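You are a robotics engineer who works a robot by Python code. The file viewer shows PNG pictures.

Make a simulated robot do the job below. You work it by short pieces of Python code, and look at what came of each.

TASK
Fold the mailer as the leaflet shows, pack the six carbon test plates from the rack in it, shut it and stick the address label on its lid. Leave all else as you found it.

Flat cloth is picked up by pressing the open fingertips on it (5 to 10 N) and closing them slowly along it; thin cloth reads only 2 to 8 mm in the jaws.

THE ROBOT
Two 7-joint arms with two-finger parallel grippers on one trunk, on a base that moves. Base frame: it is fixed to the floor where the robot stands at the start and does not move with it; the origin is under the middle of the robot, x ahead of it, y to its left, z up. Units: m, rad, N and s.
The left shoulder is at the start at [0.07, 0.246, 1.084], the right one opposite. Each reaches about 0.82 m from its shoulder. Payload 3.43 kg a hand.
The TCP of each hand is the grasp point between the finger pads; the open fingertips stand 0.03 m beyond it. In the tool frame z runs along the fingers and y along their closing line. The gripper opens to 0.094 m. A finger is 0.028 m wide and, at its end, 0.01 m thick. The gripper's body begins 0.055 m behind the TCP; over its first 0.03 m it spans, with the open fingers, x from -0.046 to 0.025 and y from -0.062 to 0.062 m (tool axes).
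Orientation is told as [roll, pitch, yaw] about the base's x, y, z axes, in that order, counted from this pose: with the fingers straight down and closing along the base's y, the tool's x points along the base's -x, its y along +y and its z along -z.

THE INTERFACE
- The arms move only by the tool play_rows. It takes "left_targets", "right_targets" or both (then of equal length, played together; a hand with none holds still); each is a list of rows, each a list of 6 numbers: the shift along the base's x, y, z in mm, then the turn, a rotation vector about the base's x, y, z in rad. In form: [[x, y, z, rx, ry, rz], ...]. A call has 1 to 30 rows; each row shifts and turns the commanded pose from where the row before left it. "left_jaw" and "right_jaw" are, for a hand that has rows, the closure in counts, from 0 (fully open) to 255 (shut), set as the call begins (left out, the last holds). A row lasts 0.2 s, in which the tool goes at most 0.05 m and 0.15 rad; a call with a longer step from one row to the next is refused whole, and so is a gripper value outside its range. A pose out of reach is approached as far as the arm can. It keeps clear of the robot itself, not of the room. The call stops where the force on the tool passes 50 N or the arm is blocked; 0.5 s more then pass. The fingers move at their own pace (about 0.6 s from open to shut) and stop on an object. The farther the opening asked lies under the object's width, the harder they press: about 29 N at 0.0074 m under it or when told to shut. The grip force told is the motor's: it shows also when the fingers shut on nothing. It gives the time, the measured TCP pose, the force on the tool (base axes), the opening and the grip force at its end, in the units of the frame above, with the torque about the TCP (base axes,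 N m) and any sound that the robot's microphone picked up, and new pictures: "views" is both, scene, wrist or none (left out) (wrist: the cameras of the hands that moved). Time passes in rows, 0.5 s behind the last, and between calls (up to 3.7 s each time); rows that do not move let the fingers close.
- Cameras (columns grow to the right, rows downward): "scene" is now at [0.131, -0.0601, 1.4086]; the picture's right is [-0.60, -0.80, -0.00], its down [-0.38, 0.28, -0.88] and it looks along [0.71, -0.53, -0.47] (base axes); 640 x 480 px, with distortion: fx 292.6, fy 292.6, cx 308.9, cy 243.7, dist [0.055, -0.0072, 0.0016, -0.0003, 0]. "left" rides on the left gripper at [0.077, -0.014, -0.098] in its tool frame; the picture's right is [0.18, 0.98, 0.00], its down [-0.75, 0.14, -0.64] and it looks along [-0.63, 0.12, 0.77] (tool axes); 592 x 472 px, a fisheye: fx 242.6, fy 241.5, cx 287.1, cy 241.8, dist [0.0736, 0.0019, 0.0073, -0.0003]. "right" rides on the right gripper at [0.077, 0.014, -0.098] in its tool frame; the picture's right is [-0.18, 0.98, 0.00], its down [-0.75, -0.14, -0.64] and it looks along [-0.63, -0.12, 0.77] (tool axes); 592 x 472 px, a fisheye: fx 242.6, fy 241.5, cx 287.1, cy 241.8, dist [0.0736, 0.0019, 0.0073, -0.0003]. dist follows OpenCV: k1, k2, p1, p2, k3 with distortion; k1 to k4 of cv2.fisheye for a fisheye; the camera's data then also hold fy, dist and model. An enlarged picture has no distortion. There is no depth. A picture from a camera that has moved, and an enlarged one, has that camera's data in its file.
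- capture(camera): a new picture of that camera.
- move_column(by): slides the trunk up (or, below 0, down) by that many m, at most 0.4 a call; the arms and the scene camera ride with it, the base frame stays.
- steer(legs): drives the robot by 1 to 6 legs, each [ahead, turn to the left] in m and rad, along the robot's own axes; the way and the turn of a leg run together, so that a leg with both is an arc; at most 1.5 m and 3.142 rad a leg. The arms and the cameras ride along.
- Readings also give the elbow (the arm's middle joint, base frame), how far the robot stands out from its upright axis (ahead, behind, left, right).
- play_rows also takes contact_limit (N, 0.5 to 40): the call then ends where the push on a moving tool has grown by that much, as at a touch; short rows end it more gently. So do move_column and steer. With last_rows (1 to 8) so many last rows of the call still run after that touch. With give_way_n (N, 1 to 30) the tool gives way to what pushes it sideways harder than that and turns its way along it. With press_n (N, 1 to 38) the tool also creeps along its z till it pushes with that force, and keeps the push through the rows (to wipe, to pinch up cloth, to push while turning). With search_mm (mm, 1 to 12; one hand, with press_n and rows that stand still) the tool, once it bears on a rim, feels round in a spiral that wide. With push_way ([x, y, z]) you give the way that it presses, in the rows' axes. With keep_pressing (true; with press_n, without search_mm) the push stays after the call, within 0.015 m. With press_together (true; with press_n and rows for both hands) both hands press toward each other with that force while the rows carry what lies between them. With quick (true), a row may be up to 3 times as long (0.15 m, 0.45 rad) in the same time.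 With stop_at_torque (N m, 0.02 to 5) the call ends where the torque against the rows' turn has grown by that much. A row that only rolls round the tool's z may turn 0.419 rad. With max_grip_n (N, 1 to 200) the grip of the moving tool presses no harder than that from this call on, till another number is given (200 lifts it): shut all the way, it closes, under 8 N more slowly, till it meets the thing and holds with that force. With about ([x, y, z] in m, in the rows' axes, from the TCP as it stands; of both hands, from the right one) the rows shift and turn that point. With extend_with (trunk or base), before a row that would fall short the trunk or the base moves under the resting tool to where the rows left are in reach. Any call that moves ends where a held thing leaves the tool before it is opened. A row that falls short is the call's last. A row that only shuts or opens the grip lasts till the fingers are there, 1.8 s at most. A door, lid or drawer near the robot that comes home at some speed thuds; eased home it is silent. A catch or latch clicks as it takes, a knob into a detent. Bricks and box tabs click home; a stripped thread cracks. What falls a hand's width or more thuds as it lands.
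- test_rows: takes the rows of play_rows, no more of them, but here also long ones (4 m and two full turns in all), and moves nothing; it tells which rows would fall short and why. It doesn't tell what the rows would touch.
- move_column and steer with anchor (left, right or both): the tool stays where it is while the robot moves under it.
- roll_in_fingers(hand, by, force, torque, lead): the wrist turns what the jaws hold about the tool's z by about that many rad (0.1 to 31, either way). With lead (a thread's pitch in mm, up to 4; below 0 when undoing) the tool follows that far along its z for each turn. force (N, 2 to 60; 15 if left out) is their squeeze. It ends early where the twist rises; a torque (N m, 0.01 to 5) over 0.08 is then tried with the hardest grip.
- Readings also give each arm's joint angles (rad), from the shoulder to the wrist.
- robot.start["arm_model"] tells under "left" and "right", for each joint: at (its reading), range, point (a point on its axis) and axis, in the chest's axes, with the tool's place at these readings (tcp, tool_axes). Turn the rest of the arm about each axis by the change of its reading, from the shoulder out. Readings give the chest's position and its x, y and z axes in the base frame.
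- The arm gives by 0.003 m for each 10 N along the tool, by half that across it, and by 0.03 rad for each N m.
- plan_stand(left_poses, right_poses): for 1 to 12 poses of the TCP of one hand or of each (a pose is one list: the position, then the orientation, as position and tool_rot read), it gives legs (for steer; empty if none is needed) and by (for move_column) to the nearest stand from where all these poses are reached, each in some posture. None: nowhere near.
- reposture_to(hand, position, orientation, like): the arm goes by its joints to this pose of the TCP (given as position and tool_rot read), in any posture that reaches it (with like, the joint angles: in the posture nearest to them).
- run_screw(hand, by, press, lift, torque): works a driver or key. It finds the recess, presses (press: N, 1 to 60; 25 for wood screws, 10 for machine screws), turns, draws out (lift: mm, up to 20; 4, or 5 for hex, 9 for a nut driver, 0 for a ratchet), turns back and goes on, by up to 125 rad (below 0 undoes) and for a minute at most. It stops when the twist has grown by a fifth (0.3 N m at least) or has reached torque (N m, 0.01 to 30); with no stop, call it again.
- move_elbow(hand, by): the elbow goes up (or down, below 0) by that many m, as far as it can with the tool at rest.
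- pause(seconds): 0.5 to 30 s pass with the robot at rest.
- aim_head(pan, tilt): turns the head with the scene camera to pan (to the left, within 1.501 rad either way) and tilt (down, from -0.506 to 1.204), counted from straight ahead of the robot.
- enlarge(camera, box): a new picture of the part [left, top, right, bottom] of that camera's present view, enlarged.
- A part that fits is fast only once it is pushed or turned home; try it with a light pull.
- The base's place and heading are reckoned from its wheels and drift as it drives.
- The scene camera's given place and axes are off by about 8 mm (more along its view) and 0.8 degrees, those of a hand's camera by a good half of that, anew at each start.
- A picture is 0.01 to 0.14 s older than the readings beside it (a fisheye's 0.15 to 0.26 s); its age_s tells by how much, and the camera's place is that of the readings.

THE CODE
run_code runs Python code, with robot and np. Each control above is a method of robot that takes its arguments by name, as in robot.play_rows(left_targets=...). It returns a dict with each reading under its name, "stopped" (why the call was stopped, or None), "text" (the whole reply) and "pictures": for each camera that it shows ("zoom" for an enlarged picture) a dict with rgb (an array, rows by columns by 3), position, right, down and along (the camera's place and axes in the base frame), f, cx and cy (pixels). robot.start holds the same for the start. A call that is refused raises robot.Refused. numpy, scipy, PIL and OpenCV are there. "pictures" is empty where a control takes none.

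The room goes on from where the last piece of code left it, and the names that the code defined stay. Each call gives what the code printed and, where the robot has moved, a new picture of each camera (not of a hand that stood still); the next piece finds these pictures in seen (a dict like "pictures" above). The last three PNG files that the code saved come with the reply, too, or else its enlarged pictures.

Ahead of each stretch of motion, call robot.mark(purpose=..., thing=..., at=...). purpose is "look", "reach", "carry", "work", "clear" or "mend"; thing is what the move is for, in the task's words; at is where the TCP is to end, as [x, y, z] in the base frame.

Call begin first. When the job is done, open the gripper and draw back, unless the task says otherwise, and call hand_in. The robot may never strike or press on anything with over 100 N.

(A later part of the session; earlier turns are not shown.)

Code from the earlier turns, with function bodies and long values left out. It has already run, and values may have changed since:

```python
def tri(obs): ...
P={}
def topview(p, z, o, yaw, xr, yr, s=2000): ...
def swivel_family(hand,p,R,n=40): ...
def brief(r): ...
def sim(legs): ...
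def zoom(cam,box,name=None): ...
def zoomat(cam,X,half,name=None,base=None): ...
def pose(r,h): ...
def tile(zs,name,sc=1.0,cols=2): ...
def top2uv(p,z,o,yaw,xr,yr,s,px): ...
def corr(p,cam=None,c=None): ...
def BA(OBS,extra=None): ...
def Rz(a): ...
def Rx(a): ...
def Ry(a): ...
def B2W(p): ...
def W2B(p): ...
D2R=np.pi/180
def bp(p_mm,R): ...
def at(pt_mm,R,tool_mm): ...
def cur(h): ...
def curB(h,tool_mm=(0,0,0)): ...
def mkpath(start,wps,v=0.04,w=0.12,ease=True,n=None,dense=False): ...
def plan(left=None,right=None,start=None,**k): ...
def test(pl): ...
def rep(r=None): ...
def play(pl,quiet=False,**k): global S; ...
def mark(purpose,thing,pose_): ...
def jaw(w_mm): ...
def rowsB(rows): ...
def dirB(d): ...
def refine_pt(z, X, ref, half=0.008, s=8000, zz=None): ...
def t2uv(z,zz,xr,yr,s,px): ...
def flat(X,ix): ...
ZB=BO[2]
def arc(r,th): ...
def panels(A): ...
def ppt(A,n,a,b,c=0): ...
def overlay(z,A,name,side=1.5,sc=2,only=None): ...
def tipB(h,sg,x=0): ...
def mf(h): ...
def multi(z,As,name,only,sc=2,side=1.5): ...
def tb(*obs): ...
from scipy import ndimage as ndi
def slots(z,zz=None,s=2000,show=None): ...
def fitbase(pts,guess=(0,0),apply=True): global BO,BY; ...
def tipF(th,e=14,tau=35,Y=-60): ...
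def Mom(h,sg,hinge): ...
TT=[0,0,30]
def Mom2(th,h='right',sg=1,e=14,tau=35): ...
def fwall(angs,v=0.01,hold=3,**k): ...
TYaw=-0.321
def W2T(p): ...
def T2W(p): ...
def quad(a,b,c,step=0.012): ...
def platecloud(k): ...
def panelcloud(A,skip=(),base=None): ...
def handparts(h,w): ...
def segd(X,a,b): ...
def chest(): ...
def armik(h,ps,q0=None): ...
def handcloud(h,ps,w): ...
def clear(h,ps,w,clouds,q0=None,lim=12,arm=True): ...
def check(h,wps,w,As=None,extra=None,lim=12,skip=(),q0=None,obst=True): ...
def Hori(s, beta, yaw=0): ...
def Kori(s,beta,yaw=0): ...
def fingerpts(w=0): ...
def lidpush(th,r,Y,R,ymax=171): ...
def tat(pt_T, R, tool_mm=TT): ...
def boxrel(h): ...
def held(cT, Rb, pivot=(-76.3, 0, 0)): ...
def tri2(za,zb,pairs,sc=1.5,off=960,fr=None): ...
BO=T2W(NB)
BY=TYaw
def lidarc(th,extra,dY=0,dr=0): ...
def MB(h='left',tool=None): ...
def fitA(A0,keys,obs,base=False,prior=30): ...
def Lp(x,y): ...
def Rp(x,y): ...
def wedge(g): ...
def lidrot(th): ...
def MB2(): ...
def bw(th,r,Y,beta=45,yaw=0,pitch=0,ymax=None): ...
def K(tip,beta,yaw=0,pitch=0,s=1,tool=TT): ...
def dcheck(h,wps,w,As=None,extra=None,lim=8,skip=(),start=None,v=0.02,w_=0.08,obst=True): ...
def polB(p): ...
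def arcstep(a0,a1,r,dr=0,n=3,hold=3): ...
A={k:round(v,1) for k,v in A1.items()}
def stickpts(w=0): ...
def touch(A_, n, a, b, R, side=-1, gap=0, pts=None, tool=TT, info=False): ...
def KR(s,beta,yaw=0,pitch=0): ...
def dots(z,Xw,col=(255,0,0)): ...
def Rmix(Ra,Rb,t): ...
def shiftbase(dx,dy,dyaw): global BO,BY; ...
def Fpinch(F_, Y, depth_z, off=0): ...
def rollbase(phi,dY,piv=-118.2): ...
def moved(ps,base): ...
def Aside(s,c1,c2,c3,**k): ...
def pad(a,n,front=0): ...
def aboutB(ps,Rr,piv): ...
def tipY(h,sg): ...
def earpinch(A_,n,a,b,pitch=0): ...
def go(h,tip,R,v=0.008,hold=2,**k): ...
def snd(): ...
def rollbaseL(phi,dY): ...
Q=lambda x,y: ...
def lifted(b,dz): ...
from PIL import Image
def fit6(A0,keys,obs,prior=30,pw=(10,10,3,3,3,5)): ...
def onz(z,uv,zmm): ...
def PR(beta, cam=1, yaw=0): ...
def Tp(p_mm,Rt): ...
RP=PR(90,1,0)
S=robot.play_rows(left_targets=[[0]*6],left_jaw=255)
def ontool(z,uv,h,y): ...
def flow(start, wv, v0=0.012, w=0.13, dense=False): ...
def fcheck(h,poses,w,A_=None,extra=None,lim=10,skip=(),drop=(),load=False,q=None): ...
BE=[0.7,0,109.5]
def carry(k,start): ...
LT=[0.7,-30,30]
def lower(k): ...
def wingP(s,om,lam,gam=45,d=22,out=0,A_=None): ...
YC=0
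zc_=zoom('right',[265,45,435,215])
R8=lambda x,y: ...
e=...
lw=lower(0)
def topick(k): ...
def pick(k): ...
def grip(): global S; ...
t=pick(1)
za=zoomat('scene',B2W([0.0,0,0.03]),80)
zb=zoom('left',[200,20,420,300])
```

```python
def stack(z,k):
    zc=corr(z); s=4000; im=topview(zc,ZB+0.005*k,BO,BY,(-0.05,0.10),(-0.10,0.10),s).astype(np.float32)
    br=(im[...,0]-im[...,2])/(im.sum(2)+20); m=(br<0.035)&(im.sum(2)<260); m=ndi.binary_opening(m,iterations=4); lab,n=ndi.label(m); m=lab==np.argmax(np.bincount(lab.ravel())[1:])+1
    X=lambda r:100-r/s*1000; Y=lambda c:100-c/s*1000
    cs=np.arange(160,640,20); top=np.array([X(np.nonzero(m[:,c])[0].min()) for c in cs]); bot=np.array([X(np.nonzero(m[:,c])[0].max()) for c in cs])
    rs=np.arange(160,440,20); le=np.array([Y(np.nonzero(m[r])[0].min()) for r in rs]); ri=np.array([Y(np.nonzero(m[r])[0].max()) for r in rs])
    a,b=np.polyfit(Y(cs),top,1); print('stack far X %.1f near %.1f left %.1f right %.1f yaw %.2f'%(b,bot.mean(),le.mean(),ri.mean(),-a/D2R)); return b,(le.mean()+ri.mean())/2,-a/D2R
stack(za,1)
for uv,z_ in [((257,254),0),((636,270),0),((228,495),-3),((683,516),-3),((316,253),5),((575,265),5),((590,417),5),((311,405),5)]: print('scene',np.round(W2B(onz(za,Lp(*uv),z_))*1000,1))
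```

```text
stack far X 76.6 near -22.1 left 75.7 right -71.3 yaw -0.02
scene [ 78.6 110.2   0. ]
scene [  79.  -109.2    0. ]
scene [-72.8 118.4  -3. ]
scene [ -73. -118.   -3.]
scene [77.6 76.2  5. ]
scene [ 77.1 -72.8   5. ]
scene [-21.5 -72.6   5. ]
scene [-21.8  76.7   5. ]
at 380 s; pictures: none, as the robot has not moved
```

```python
shiftbase(4.2,0.3,0); YC=1
def lower(k):
    h=5.0*k
    return [(at([-14,YC,h+22],PR(58),LT),0.012),(at([-21.5,YC,h+8.5],PR(70),LT),0.007),(at([-26.5,YC,h+3.5],PR(73),LT),0.004),(at([-33,YC,h+5],PR(73),LT),0.008),(at([-38,YC,h+35],PR(74),LT),0.025)]
def place(k):
    c=carry(k,cur('left')); c[-1]=(at([71.3,YC,5.0*k+2.8],PR(45),BE),0.005)
    fcheck('left',flow(cur('left'),c,dense=True),5,A,{'R':handcloud('right',cur('right'),30)},lim=15,drop=['plate%d'%(i+1) for i in range(k+1)]+['rack'],load=True)
    mark('carry','carbon test plate %d'%(k+1),c[-1][0])
    play({'left_targets':flow(cur('left'),c,0.008)},quiet=True); b=curB('left',BE)[0]
    print('BE',np.round(b,1),'F',mf('left'),'w',S['left_width'],S['stopped'],snd())
    if S['stopped'] or not 0.003<S['left_width']<0.005 or np.abs(b-[71.3,YC,5*k+2.8]).max()>4: return False
    lw=lower(k); mark('carry','carbon test plate %d'%(k+1),lw[2][0])
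    play({'left_targets':[[0]*6]*2+flow(cur('left'),lw,0.006)},quiet=True,left_jaw=jaw(60)); print('LT',np.round(curB('left',LT)[0],1),mf('left'),S['stopped'],snd())
    return not S['stopped']
def cycle(k):
    global za,zb
    if place(k):
        zc_=zoom('right',[265,45,435,215])
        if k<5:
            t=pick(k+1)
            if not S['stopped'] and np.abs(t-[130.3+45*(k+1),347.5,86]).max()<3.5: grip()
    za=zoomat('scene',B2W([0.0,0,0.03]),80); zb=zoom('left',[200,20,420,300])
    tile([za,zb],'a.png',1.5)
    try: return stack(za,k+1)
    except Exception as e: print(e)
cycle(1)
```

```text
left 52 pts noik 0 q_end [ 1.63 -0.12  1.09  1.58 -1.9  -1.51  0.83] load/B:5@51 load/base:8@51
BE [73.1  2.5  7.5] F [-0.75  0.42 -0.8 ] w 0.004 None []
LT [-38.    1.2  40. ] [-0.   -0.22 -0.1 ] None []
tip T [221.1 349.1  86.5] [ 0.54  0.26 -0.5 ] None []
w 0.0041 g 28.6 F [-0.24  0.22  0.11] tip T [221.  349.2  86.4]
stack far X 72.9 near -25.7 left 78.7 right -70.3 yaw -0.06
at 393 s; pictures: scene, left, a.png
```

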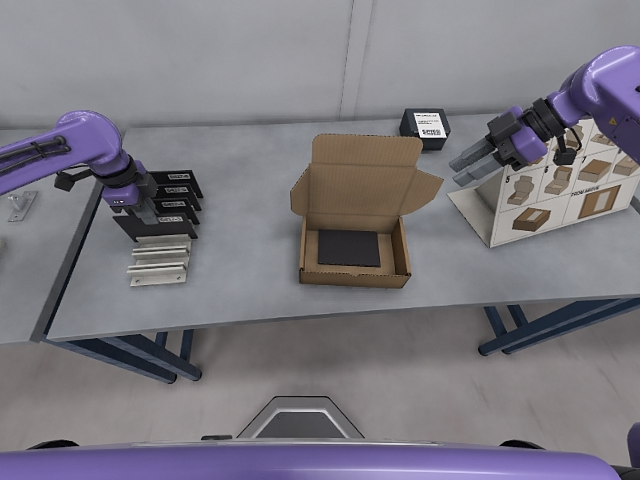

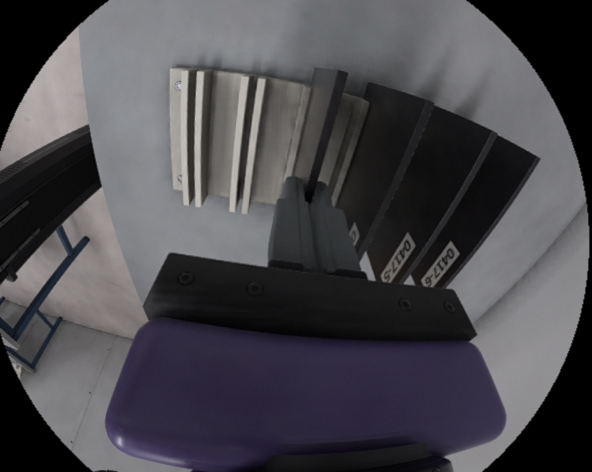

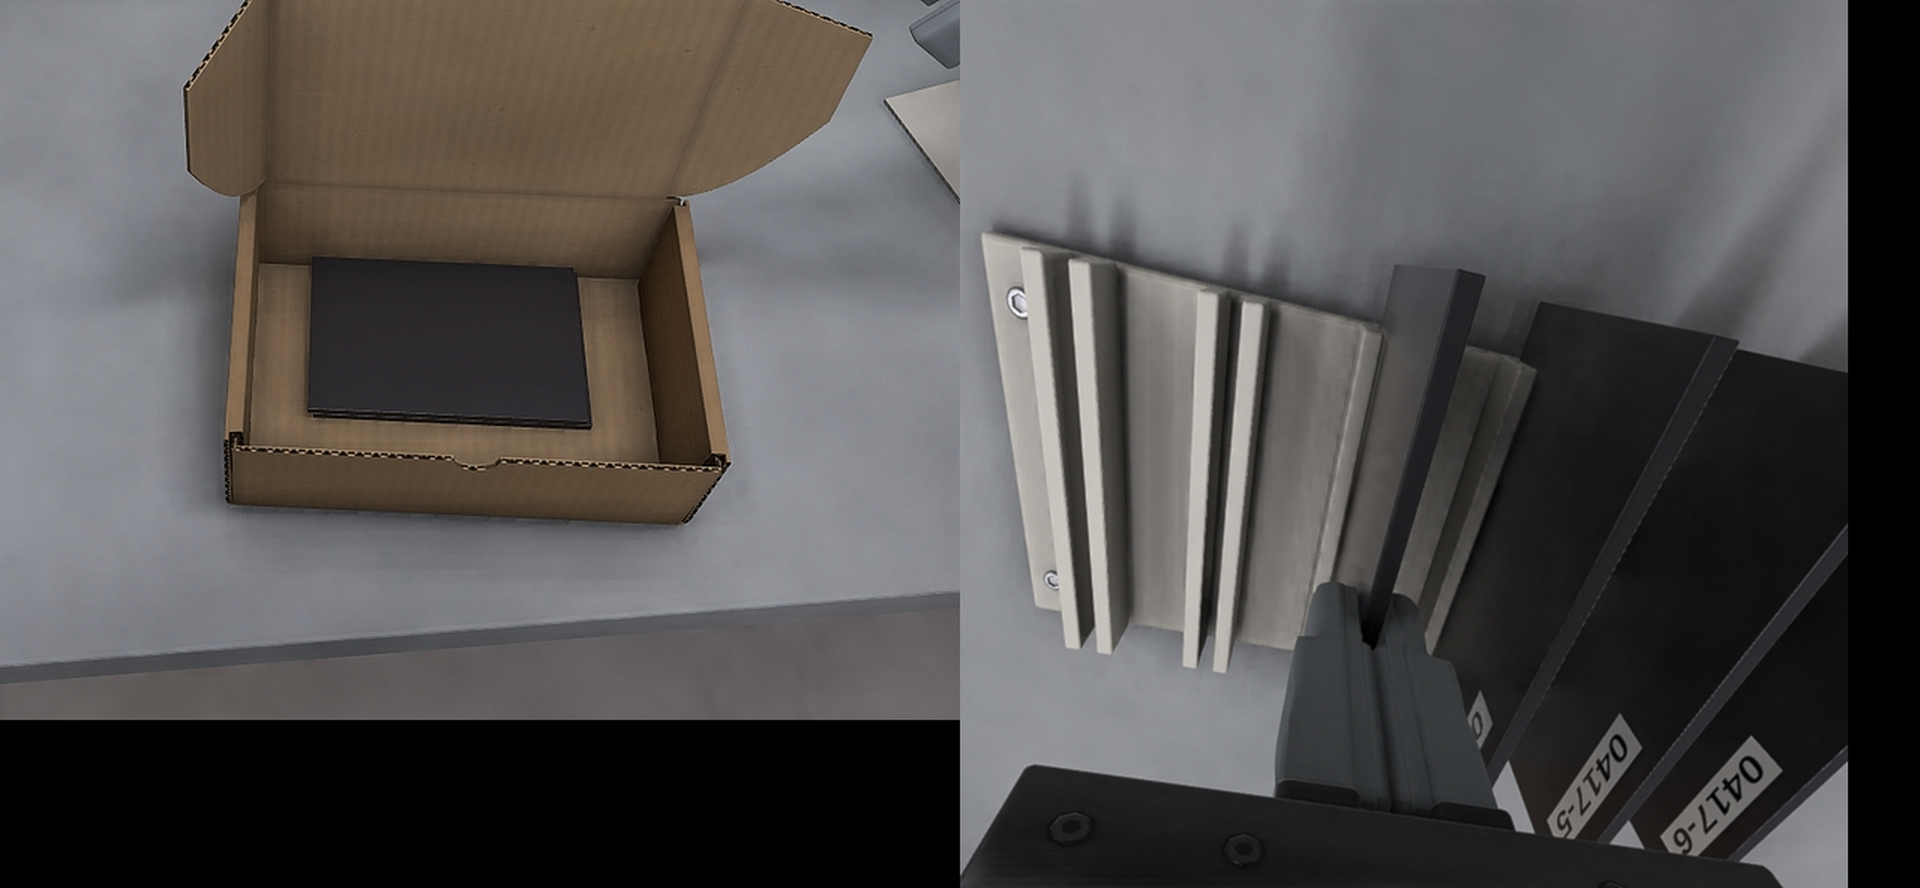

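```python
cycle(2)
```

```text
left 53 pts noik 0 q_end [ 1.6  -0.09  1.14  1.59 -1.91 -1.55  0.81] load/B:5@52 load/base:13@52
BE [70.  -1.4 12.7] F [ 0.58 -0.28  0.3 ] w 0.0041 None []
LT [-38.    0.9  45.4] [ 0.36  0.4  -1.  ] None []
tip T [266.4 349.8  87. ] [-0.4  -0.08  0.2 ] None []
w 0.0042 g 28.4 F [-0.15  0.05 -0.14] tip T [266.7 349.   85.6]
stack far X 73.4 near -25.3 left 78.2 right -71.2 yaw -0.07
at 406 s; pictures: scene, left, a.png
```

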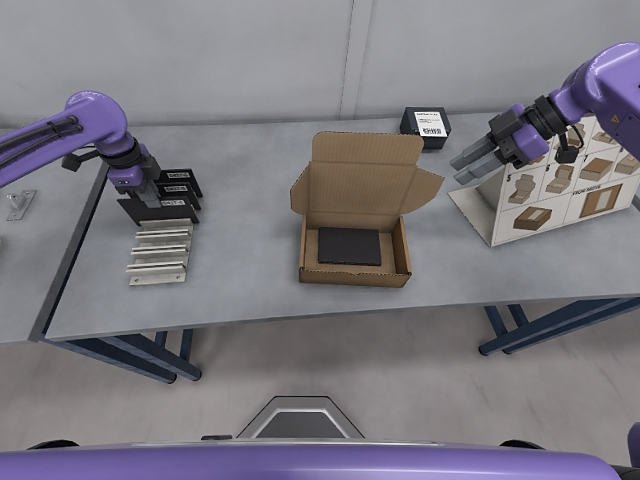

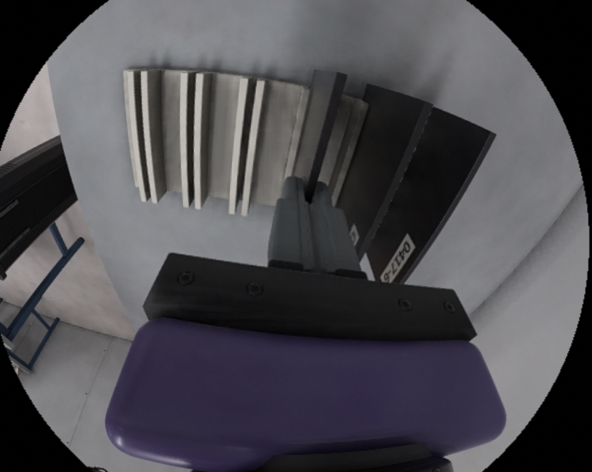

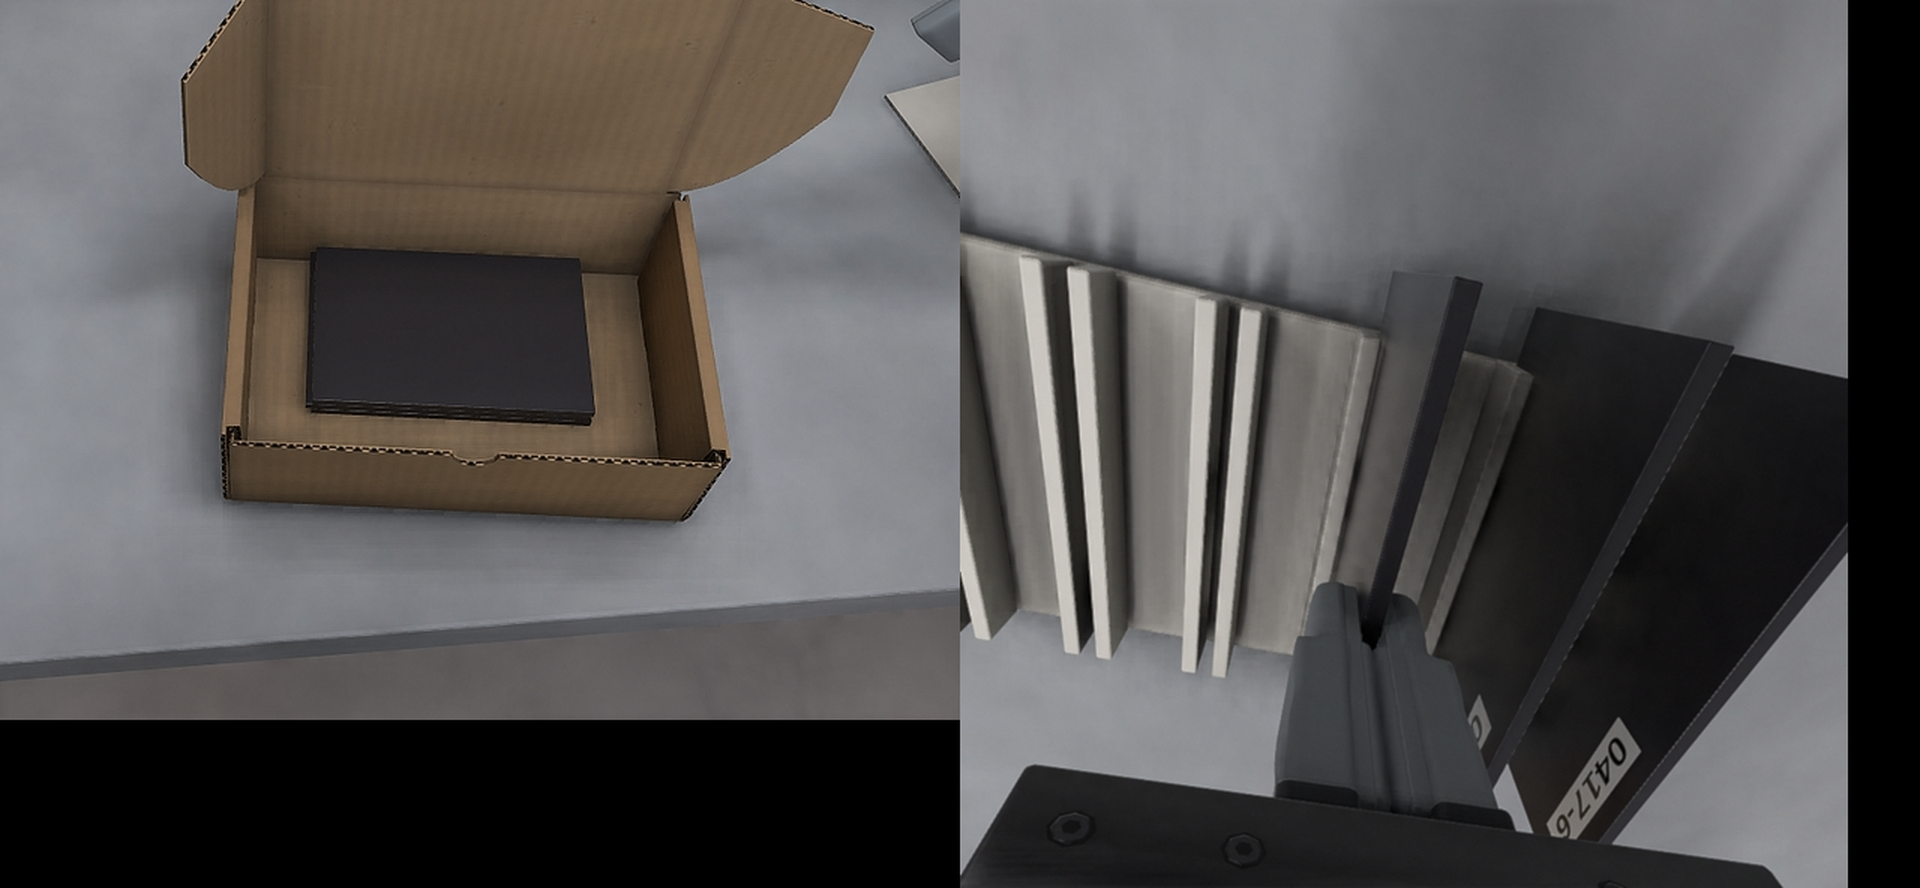

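```python
YC=2
c=carry(3,cur('left')); q=fcheck('left',flow(cur('left'),c,dense=True),5,A,None,lim=20,drop=('plate1','plate2','plate3','plate4','rack'),load=True)
g5=Tp([355.3,347.5,86],RP); fcheck('left',flow(g5,carry(5,g5),dense=True),5,A,None,lim=20,drop=['plate%d'%i for i in range(1,7)]+['rack'],load=True)
g5=Tp([310.3,347.5,86],RP); fcheck('left',flow(g5,carry(4,g5),dense=True),5,A,None,lim=20,drop=['plate%d'%i for i in range(1,6)]+['rack'],load=True)
```

```text
left 54 pts noik 0 q_end [ 1.58 -0.07  1.18  1.6  -1.91 -1.6   0.8 ] load/B:4@53 load/wl:13@28 load/base:17@53
left 57 pts noik 0 q_end [ 1.62 -0.07  1.18  1.61 -1.88 -1.59  0.8 ] load/wl:0@32 load/B:5@56
left 55 pts noik 0 q_end [ 1.6  -0.07  1.18  1.61 -1.89 -1.59  0.8 ] load/wl:5@29 load/B:5@54
at 406 s; pictures: none, as the robot has not moved
```

```python
def carry(k,start):
    h=5.0*k; p,R=start; b0=W2B(p+R@np.array(BE)/1000)*1000; ry=(TYaw-BY)/D2R
    return [((p+[0,0,0.03],R),0.022),(at([b0[0]-0.18*(b0[0]+50),b0[1]-55,116],PR(84,1,ry),BE),0.04),(at([0.06*b0[0]+8,225,116],PR(62,1,ry*0.4),BE),0.045),(at([10,YC+10,96+0.3*h],PR(48),BE),0.032),(at([56,YC,h+24],PR(45),BE),0.014),(at([71.3,YC,h+2.8],PR(45),BE),0.005)]
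for k in (3,4,5):
    g5=Tp([130.3+45*k,347.5,86],RP); fcheck('left',flow(g5,carry(k,g5),dense=True),5,A,None,lim=25,drop=['plate%d'%i for i in range(1,k+2)]+['rack'],load=True)
test({'left_targets':flow(cur('left'),carry(3,cur('left')),0.008)})
```

```text
left 54 pts noik 0 q_end [ 1.58 -0.07  1.18  1.6  -1.91 -1.6   0.8 ] load/B:5@53 load/base:18@53 load/wl:22@27
left 55 pts noik 0 q_end [ 1.6  -0.07  1.18  1.61 -1.89 -1.6   0.8 ] load/B:5@54 load/wl:20@29 load/base:23@54
left 57 pts noik 0 q_end [ 1.61 -0.07  1.19  1.61 -1.88 -1.6   0.8 ] load/B:6@56 load/wl:18@31
TEST 22 rows: every row is in reach
at 406 s; pictures: scene
```

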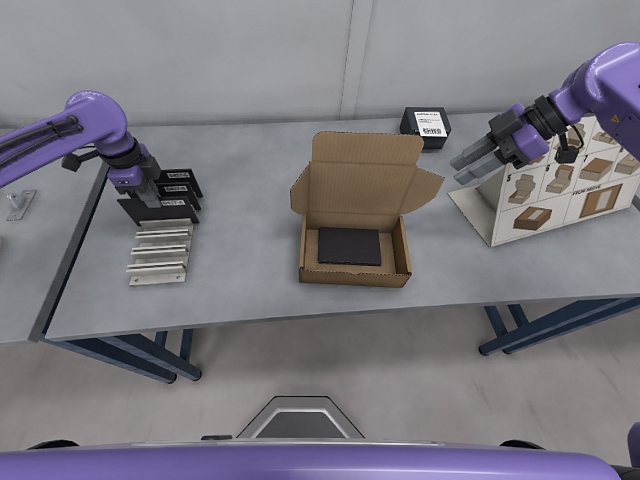

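```python
cycle(3)
```

```text
left 54 pts noik 0 q_end [ 1.58 -0.07  1.18  1.6  -1.91 -1.6   0.8 ] load/B:5@53
BE [69.3  1.8 17.8] F [ 0.53 -0.19 -1.4 ] w 0.0042 None []
LT [-36.8   1.5  52.1] [0.23 0.44 0.  ] None []
tip T [311.7 348.2  83.5] [-0.13  0.49 -0.2 ] None []
w 0.0041 g 29.3 F [ 0.12 -0.32 -0.02] tip T [311.4 348.2  83.3]
stack far X 73.7 near -25.0 left 76.4 right -71.2 yaw -0.09
at 420 s; pictures: scene, left, a.png
```

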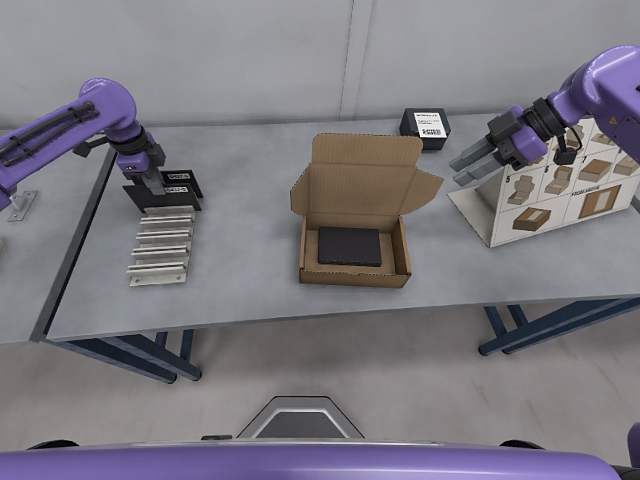

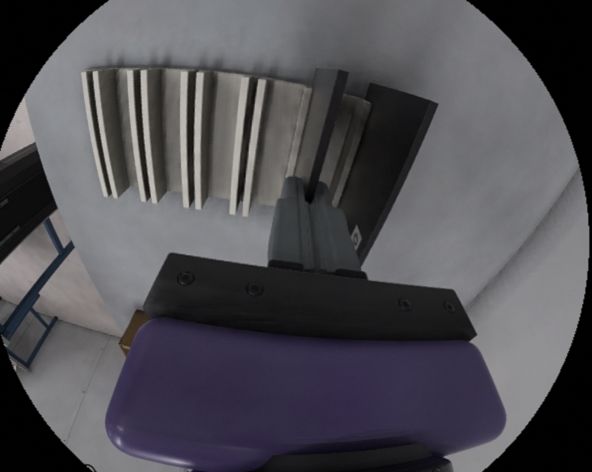

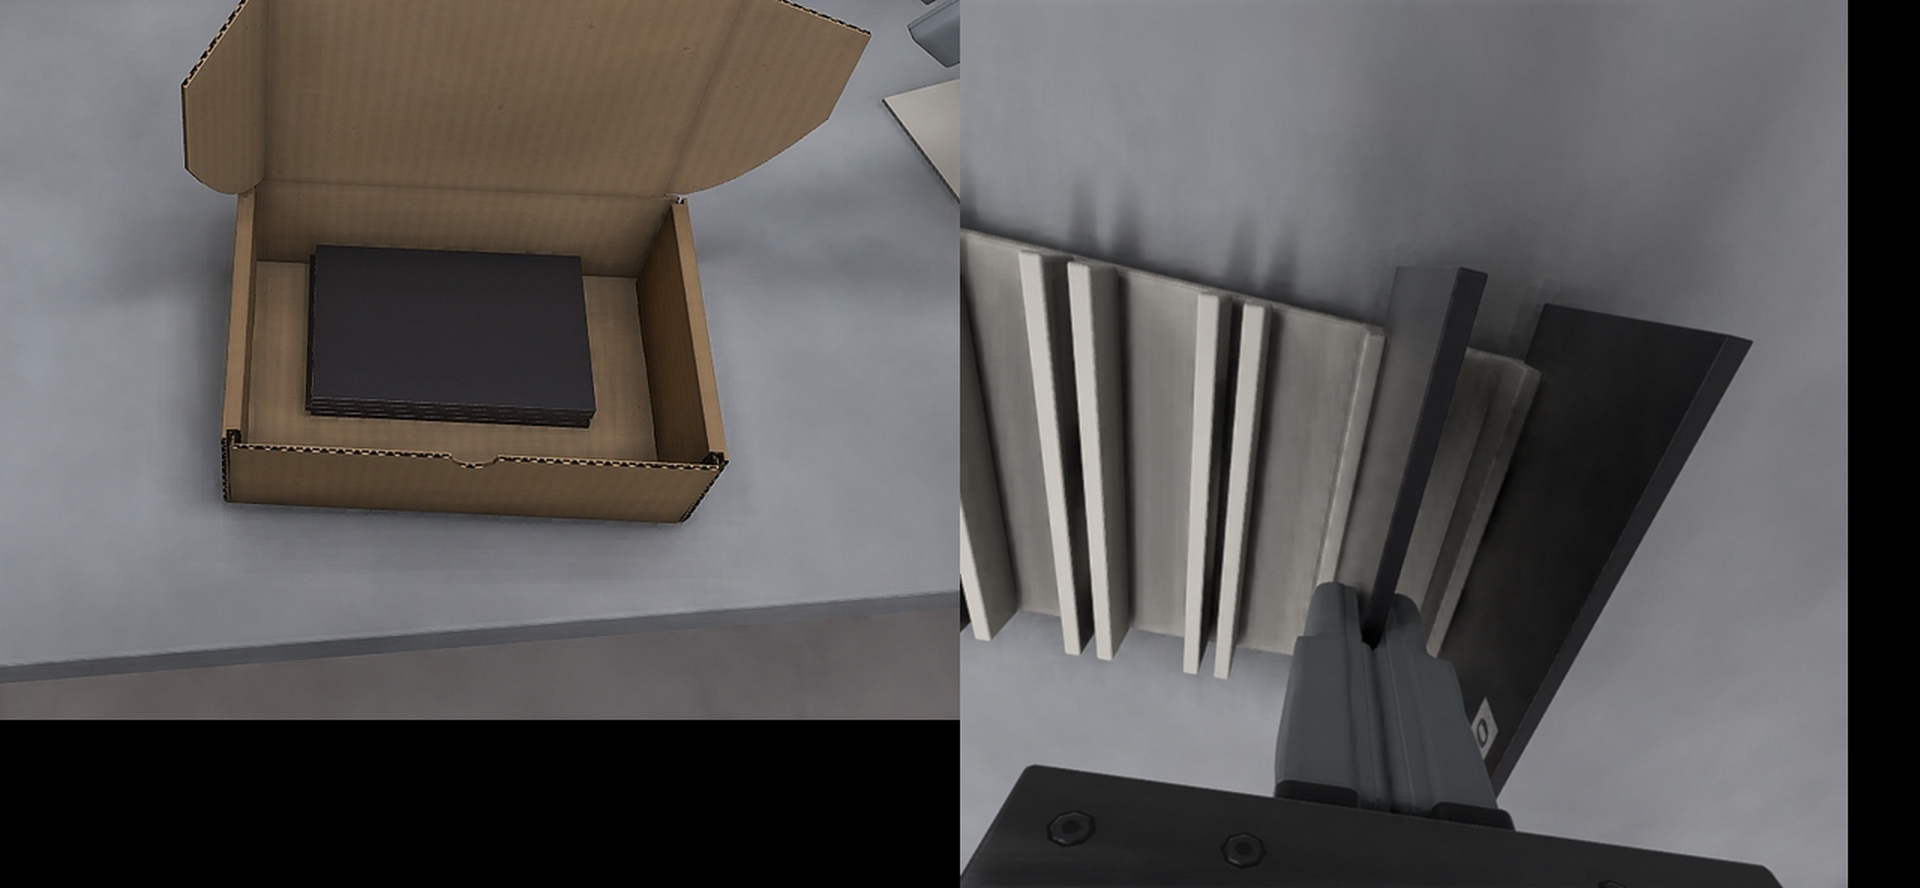

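```python
r=robot.test_rows(**plan(left=[Tp([355.3,347.5,120],RP),Tp([355.3,347.5,84],RP)])); print(r['text'])
if 'every row' in r['text']: cycle(4)
```

```text
every row is in reach
left 56 pts noik 0 q_end [ 1.57 -0.07  1.19  1.6  -1.91 -1.61  0.79] load/B:5@55
BE [70.5  0.7 23.6] F [ 0.11 -1.16 -0.8 ] w 0.0041 None []
LT [-37.9   1.6  55.1] [ 0.02  0.89 -0.1 ] None []
tip T [355.7 348.8  85.2] [-0.54 -0.04  0.9 ] None []
w 0.0043 g 29.2 F [ 0.28 -0.31  0.12] tip T [355.9 348.9  85. ]
stack far X 73.7 near -25.4 left 78.0 right -69.9 yaw -0.15
at 433 s; pictures: scene, left, a.png
```

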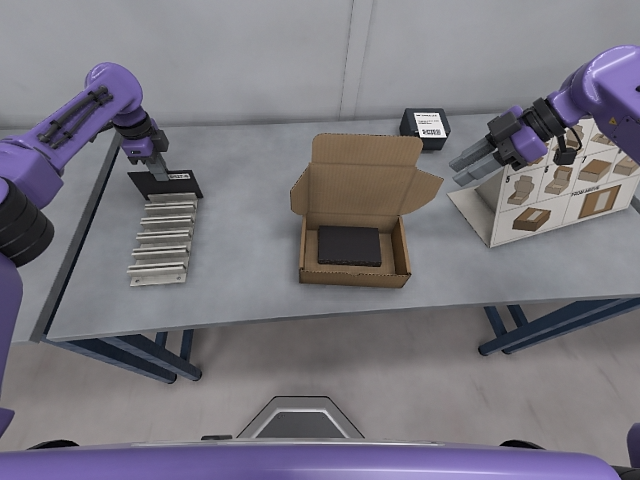

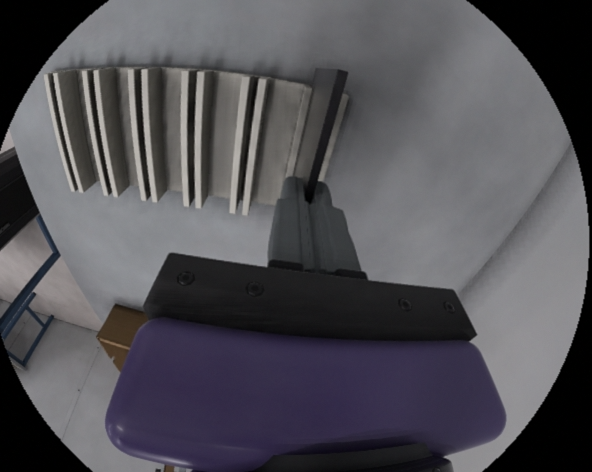

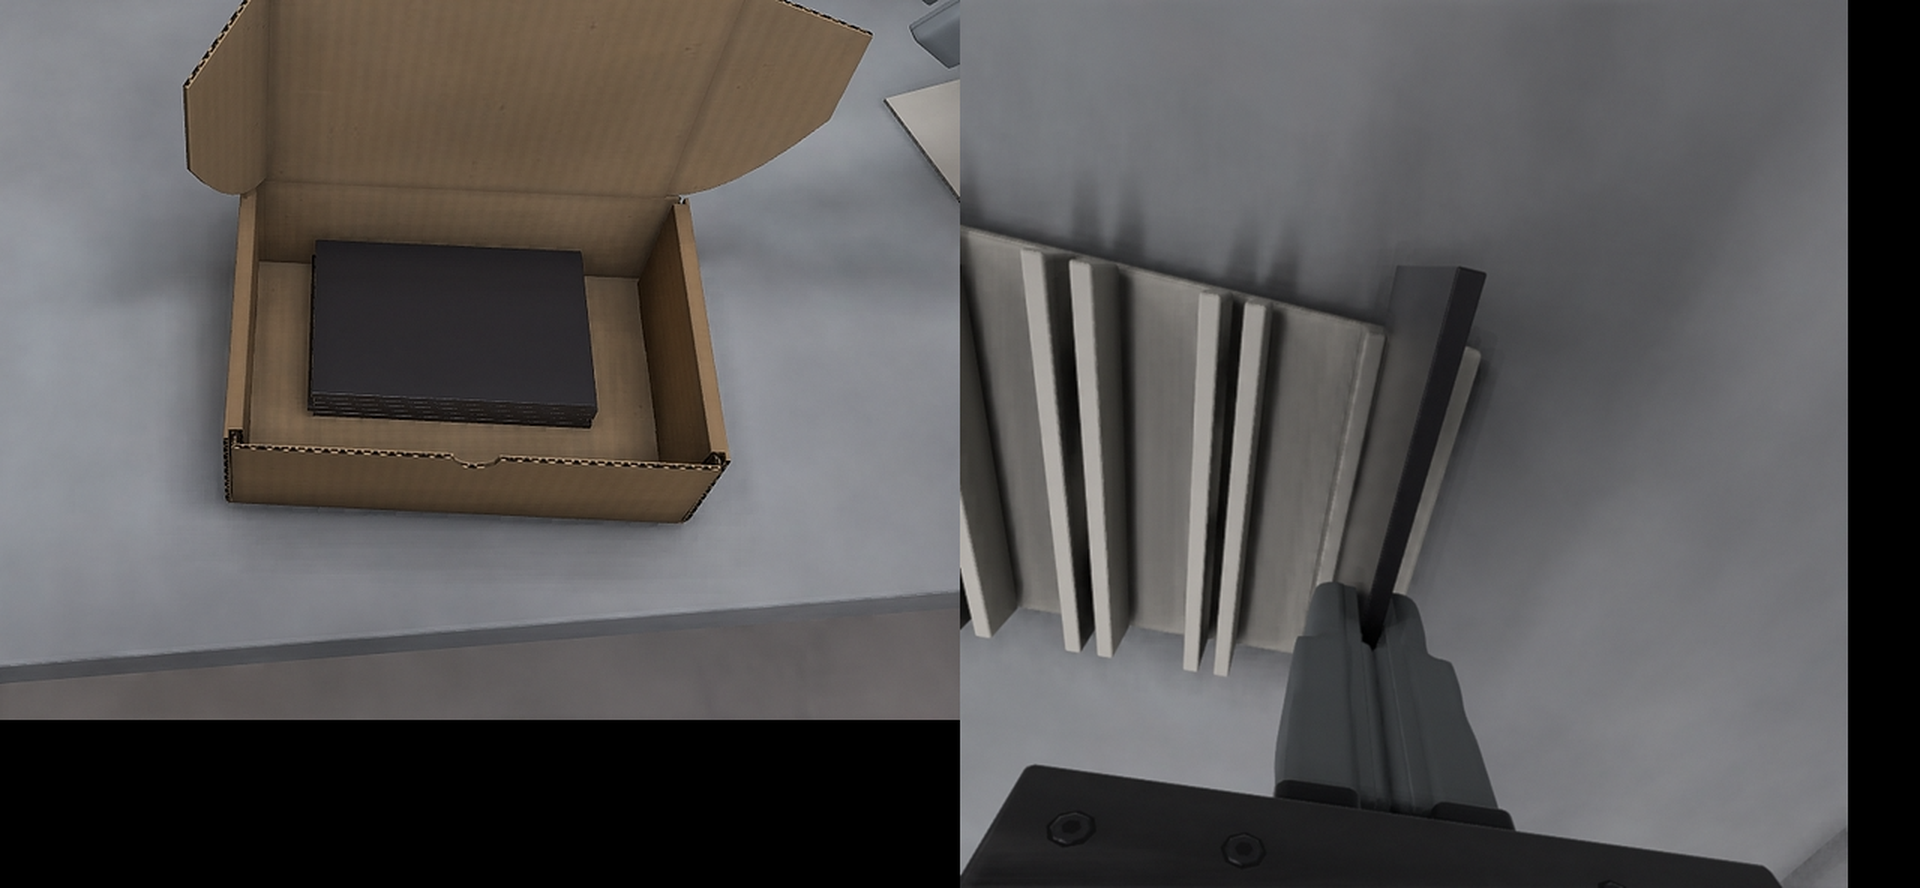

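```python
zlid=zoomat('scene',B2W([0.06,0,0.15]),85); zr=zoom('right',[200,40,440,300])
tile([zlid,zr],'a.png',1.5)
zl_=zoom('scene',[480,120,640,250]); Image.fromarray(zl_['rgb']).resize((1280,960),Image.LANCZOS).save('b.png')
zd=zoom('scene',[390,95,470,160]); Image.fromarray(zd['rgb']).resize((1280,960),Image.LANCZOS).save('c.png')
print(type(P),list(P)[:40] if isinstance(P,dict) else '')
```

```text
<class 'dict'> ['s_scene', 's_right', 's_left', 'zl0', 'h1', 'z_rack', 'z_blank', 'z_label', 'za', 'zb', 'zc', 'h2', 'r2', 'l2', 'zb2', 'zlf', 'zl2', 'lfa', 'lfb', 'lfc', 'h3', 'zb3', 'h4', 'r4', 'l4', 's4z', 'r4z', 'l4z', 'tip_left-1', 'tip_left1', 'tip_right-1', 'tip_right1', 'stip_left', 'stip_right', 'l4rack', 's4rack', 's4lab', 'l4lab', 'l5z', 'r5z']
at 433 s; pictures: a.png, b.png, c.png
```

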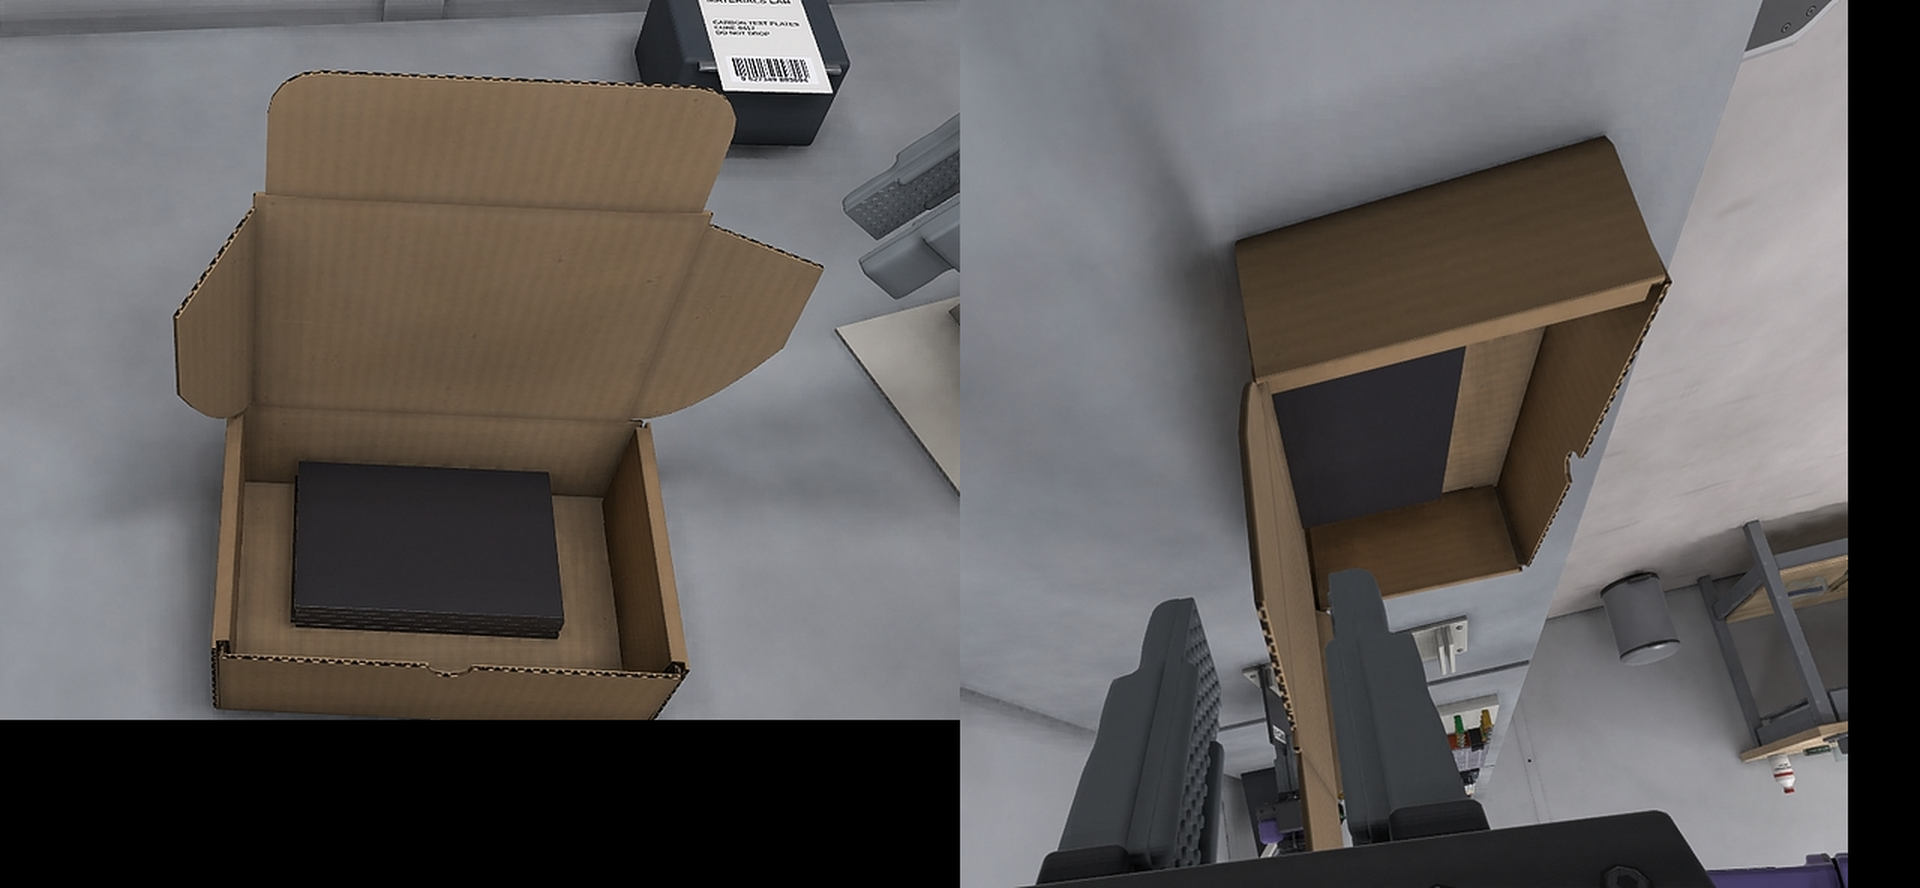

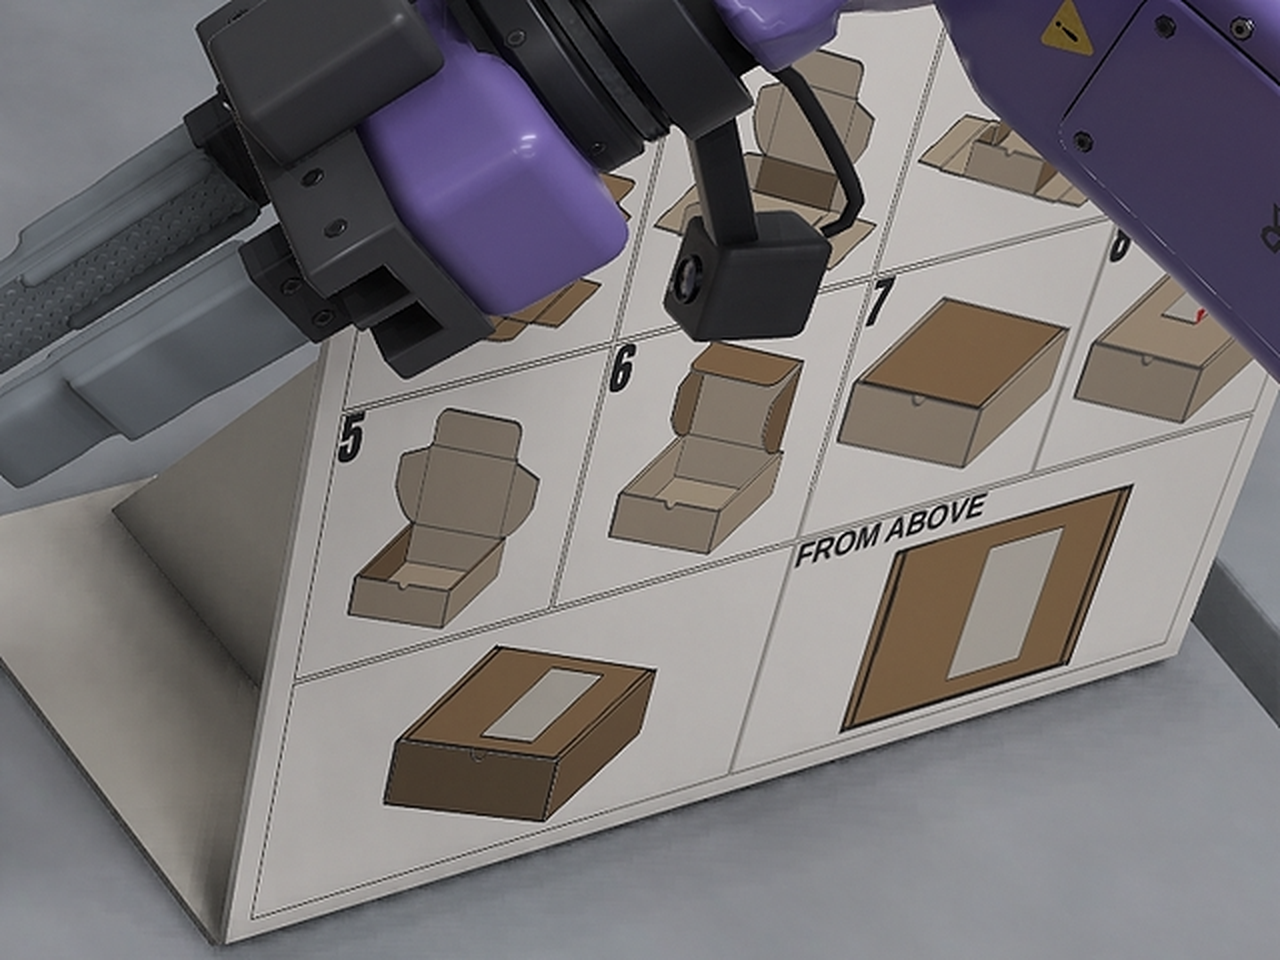

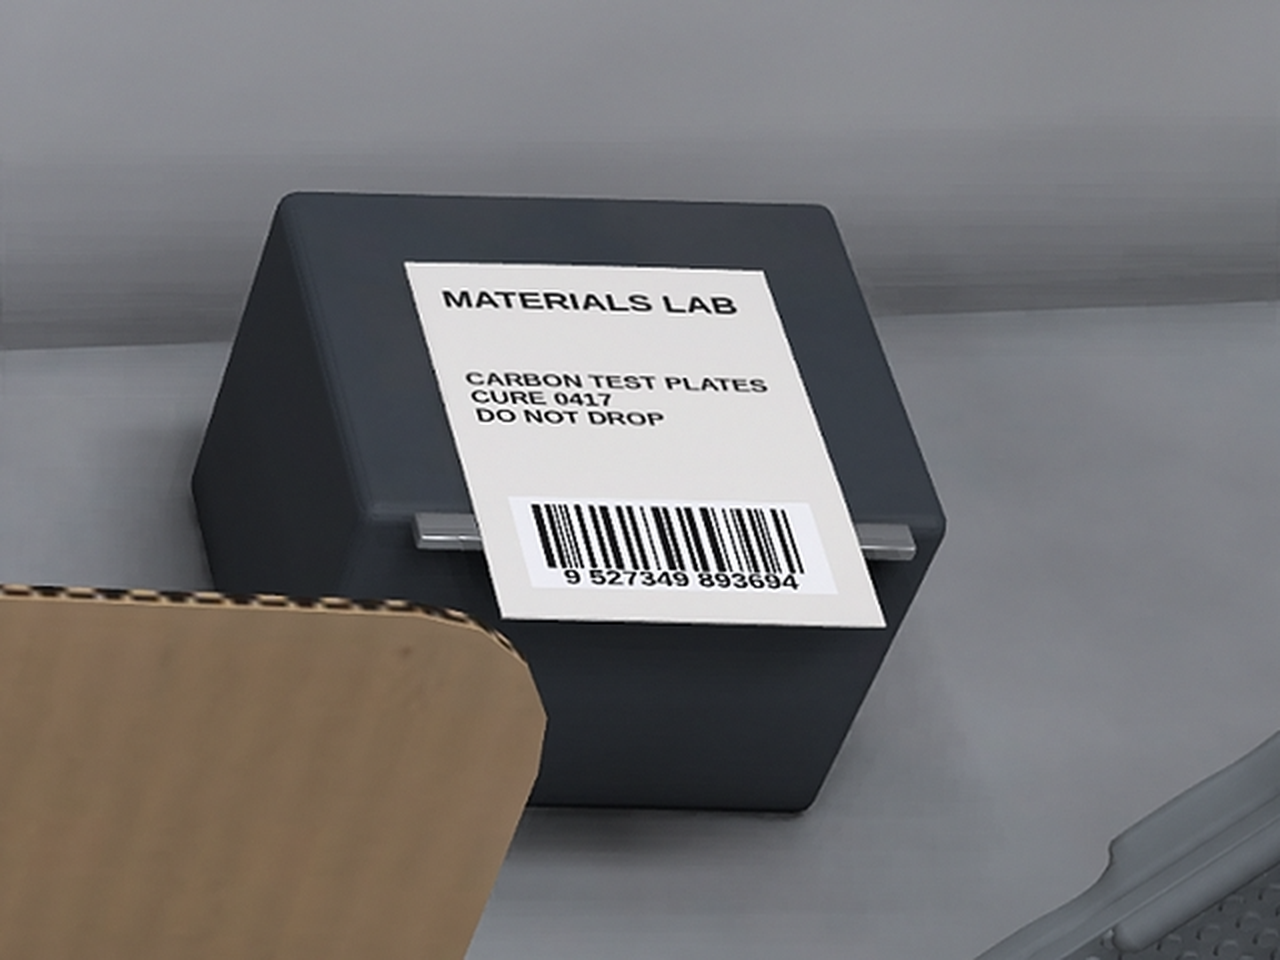

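```python
obs=[(zlid,Lp(255,193),'lid',(149,107,0)),(zlid,Lp(713,213),'lid',(149,-107,0)),(zlid,Lp(823,267),'wr',(120.5,-63.5,0)),(zlid,Lp(783,349),'wr',(64.5,-63.5,0)),(zlid,Lp(176,316),'wl',(120.5,63.5,0)),(zlid,Lp(179,394),'wl',(64.5,63.5,0)),
(zlid,Lp(245,482),'base',(74.8,110,1.5)),(zlid,Lp(603,497),'base',(74.8,-110,1.5)),(zlid,Lp(450,668),'F',(-72.6,0,0)),(zlid,Lp(216,644),'ol',(-77.3,72.8,0)),(zlid,Lp(686,668),'or',(-77.3,-72.8,0)),
(zlid,Lp(312,73),'tuck',(66.3,82,0)),(zlid,Lp(696,87),'tuck',(66.3,-82,0)),
(zr,Rp(1260,606),'wr',(120.5,-63.5,0)),(zr,Rp(1298,750),'lid',(149,-107,0)),(zr,Rp(1236,242),'or',(77.3,0,-1.5)),(zr,Rp(1605,136),'or',(-77.3,0,-1.5)),(zr,Rp(1256,382),'or',(77.3,-72.8,-1.5)),(zr,Rp(1664,276),'or',(-77.3,-72.8,-1.5)),(zr,Rp(1524,567),'F',(-72.6,115,0))]
A1,x=fitA(A,['F','B','lid','tuck','wl','wr'],obs,base=True)
ok=place(5)
za=zoomat('scene',B2W([0.0,0,0.03]),80); zr2=zoom('right',[265,45,435,215]); tile([za,zr2],'a.png',1.5)
```

```text
{'F': 86.6, 'B': 89.2, 'lid': -2.2, 'tuck': 0.2, 'wl': 58.0, 'wr': 1.2, 'dx': 2.0, 'dy': 1.8, 'dyaw': -0.2} res mm [0.4 1.7 0.6 1.6 0.7 0.7 2.4 1.8 3.3 1.8 1.2 1.7 1.5 1.9 1.6 2.1 2.8 2.3 1.8 3. ]
left 57 pts noik 0 q_end [ 1.57 -0.06  1.21  1.61 -1.9  -1.62  0.79] load/B:6@56
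BE [71.1  0.5 27.8] F [ 1.02 -0.73 -1.5 ] w 0.0043 None []
LT [-37.8   1.7  59.5] [-0.45  0.01  0.7 ] None []
at 441 s; pictures: scene, left, a.png
```

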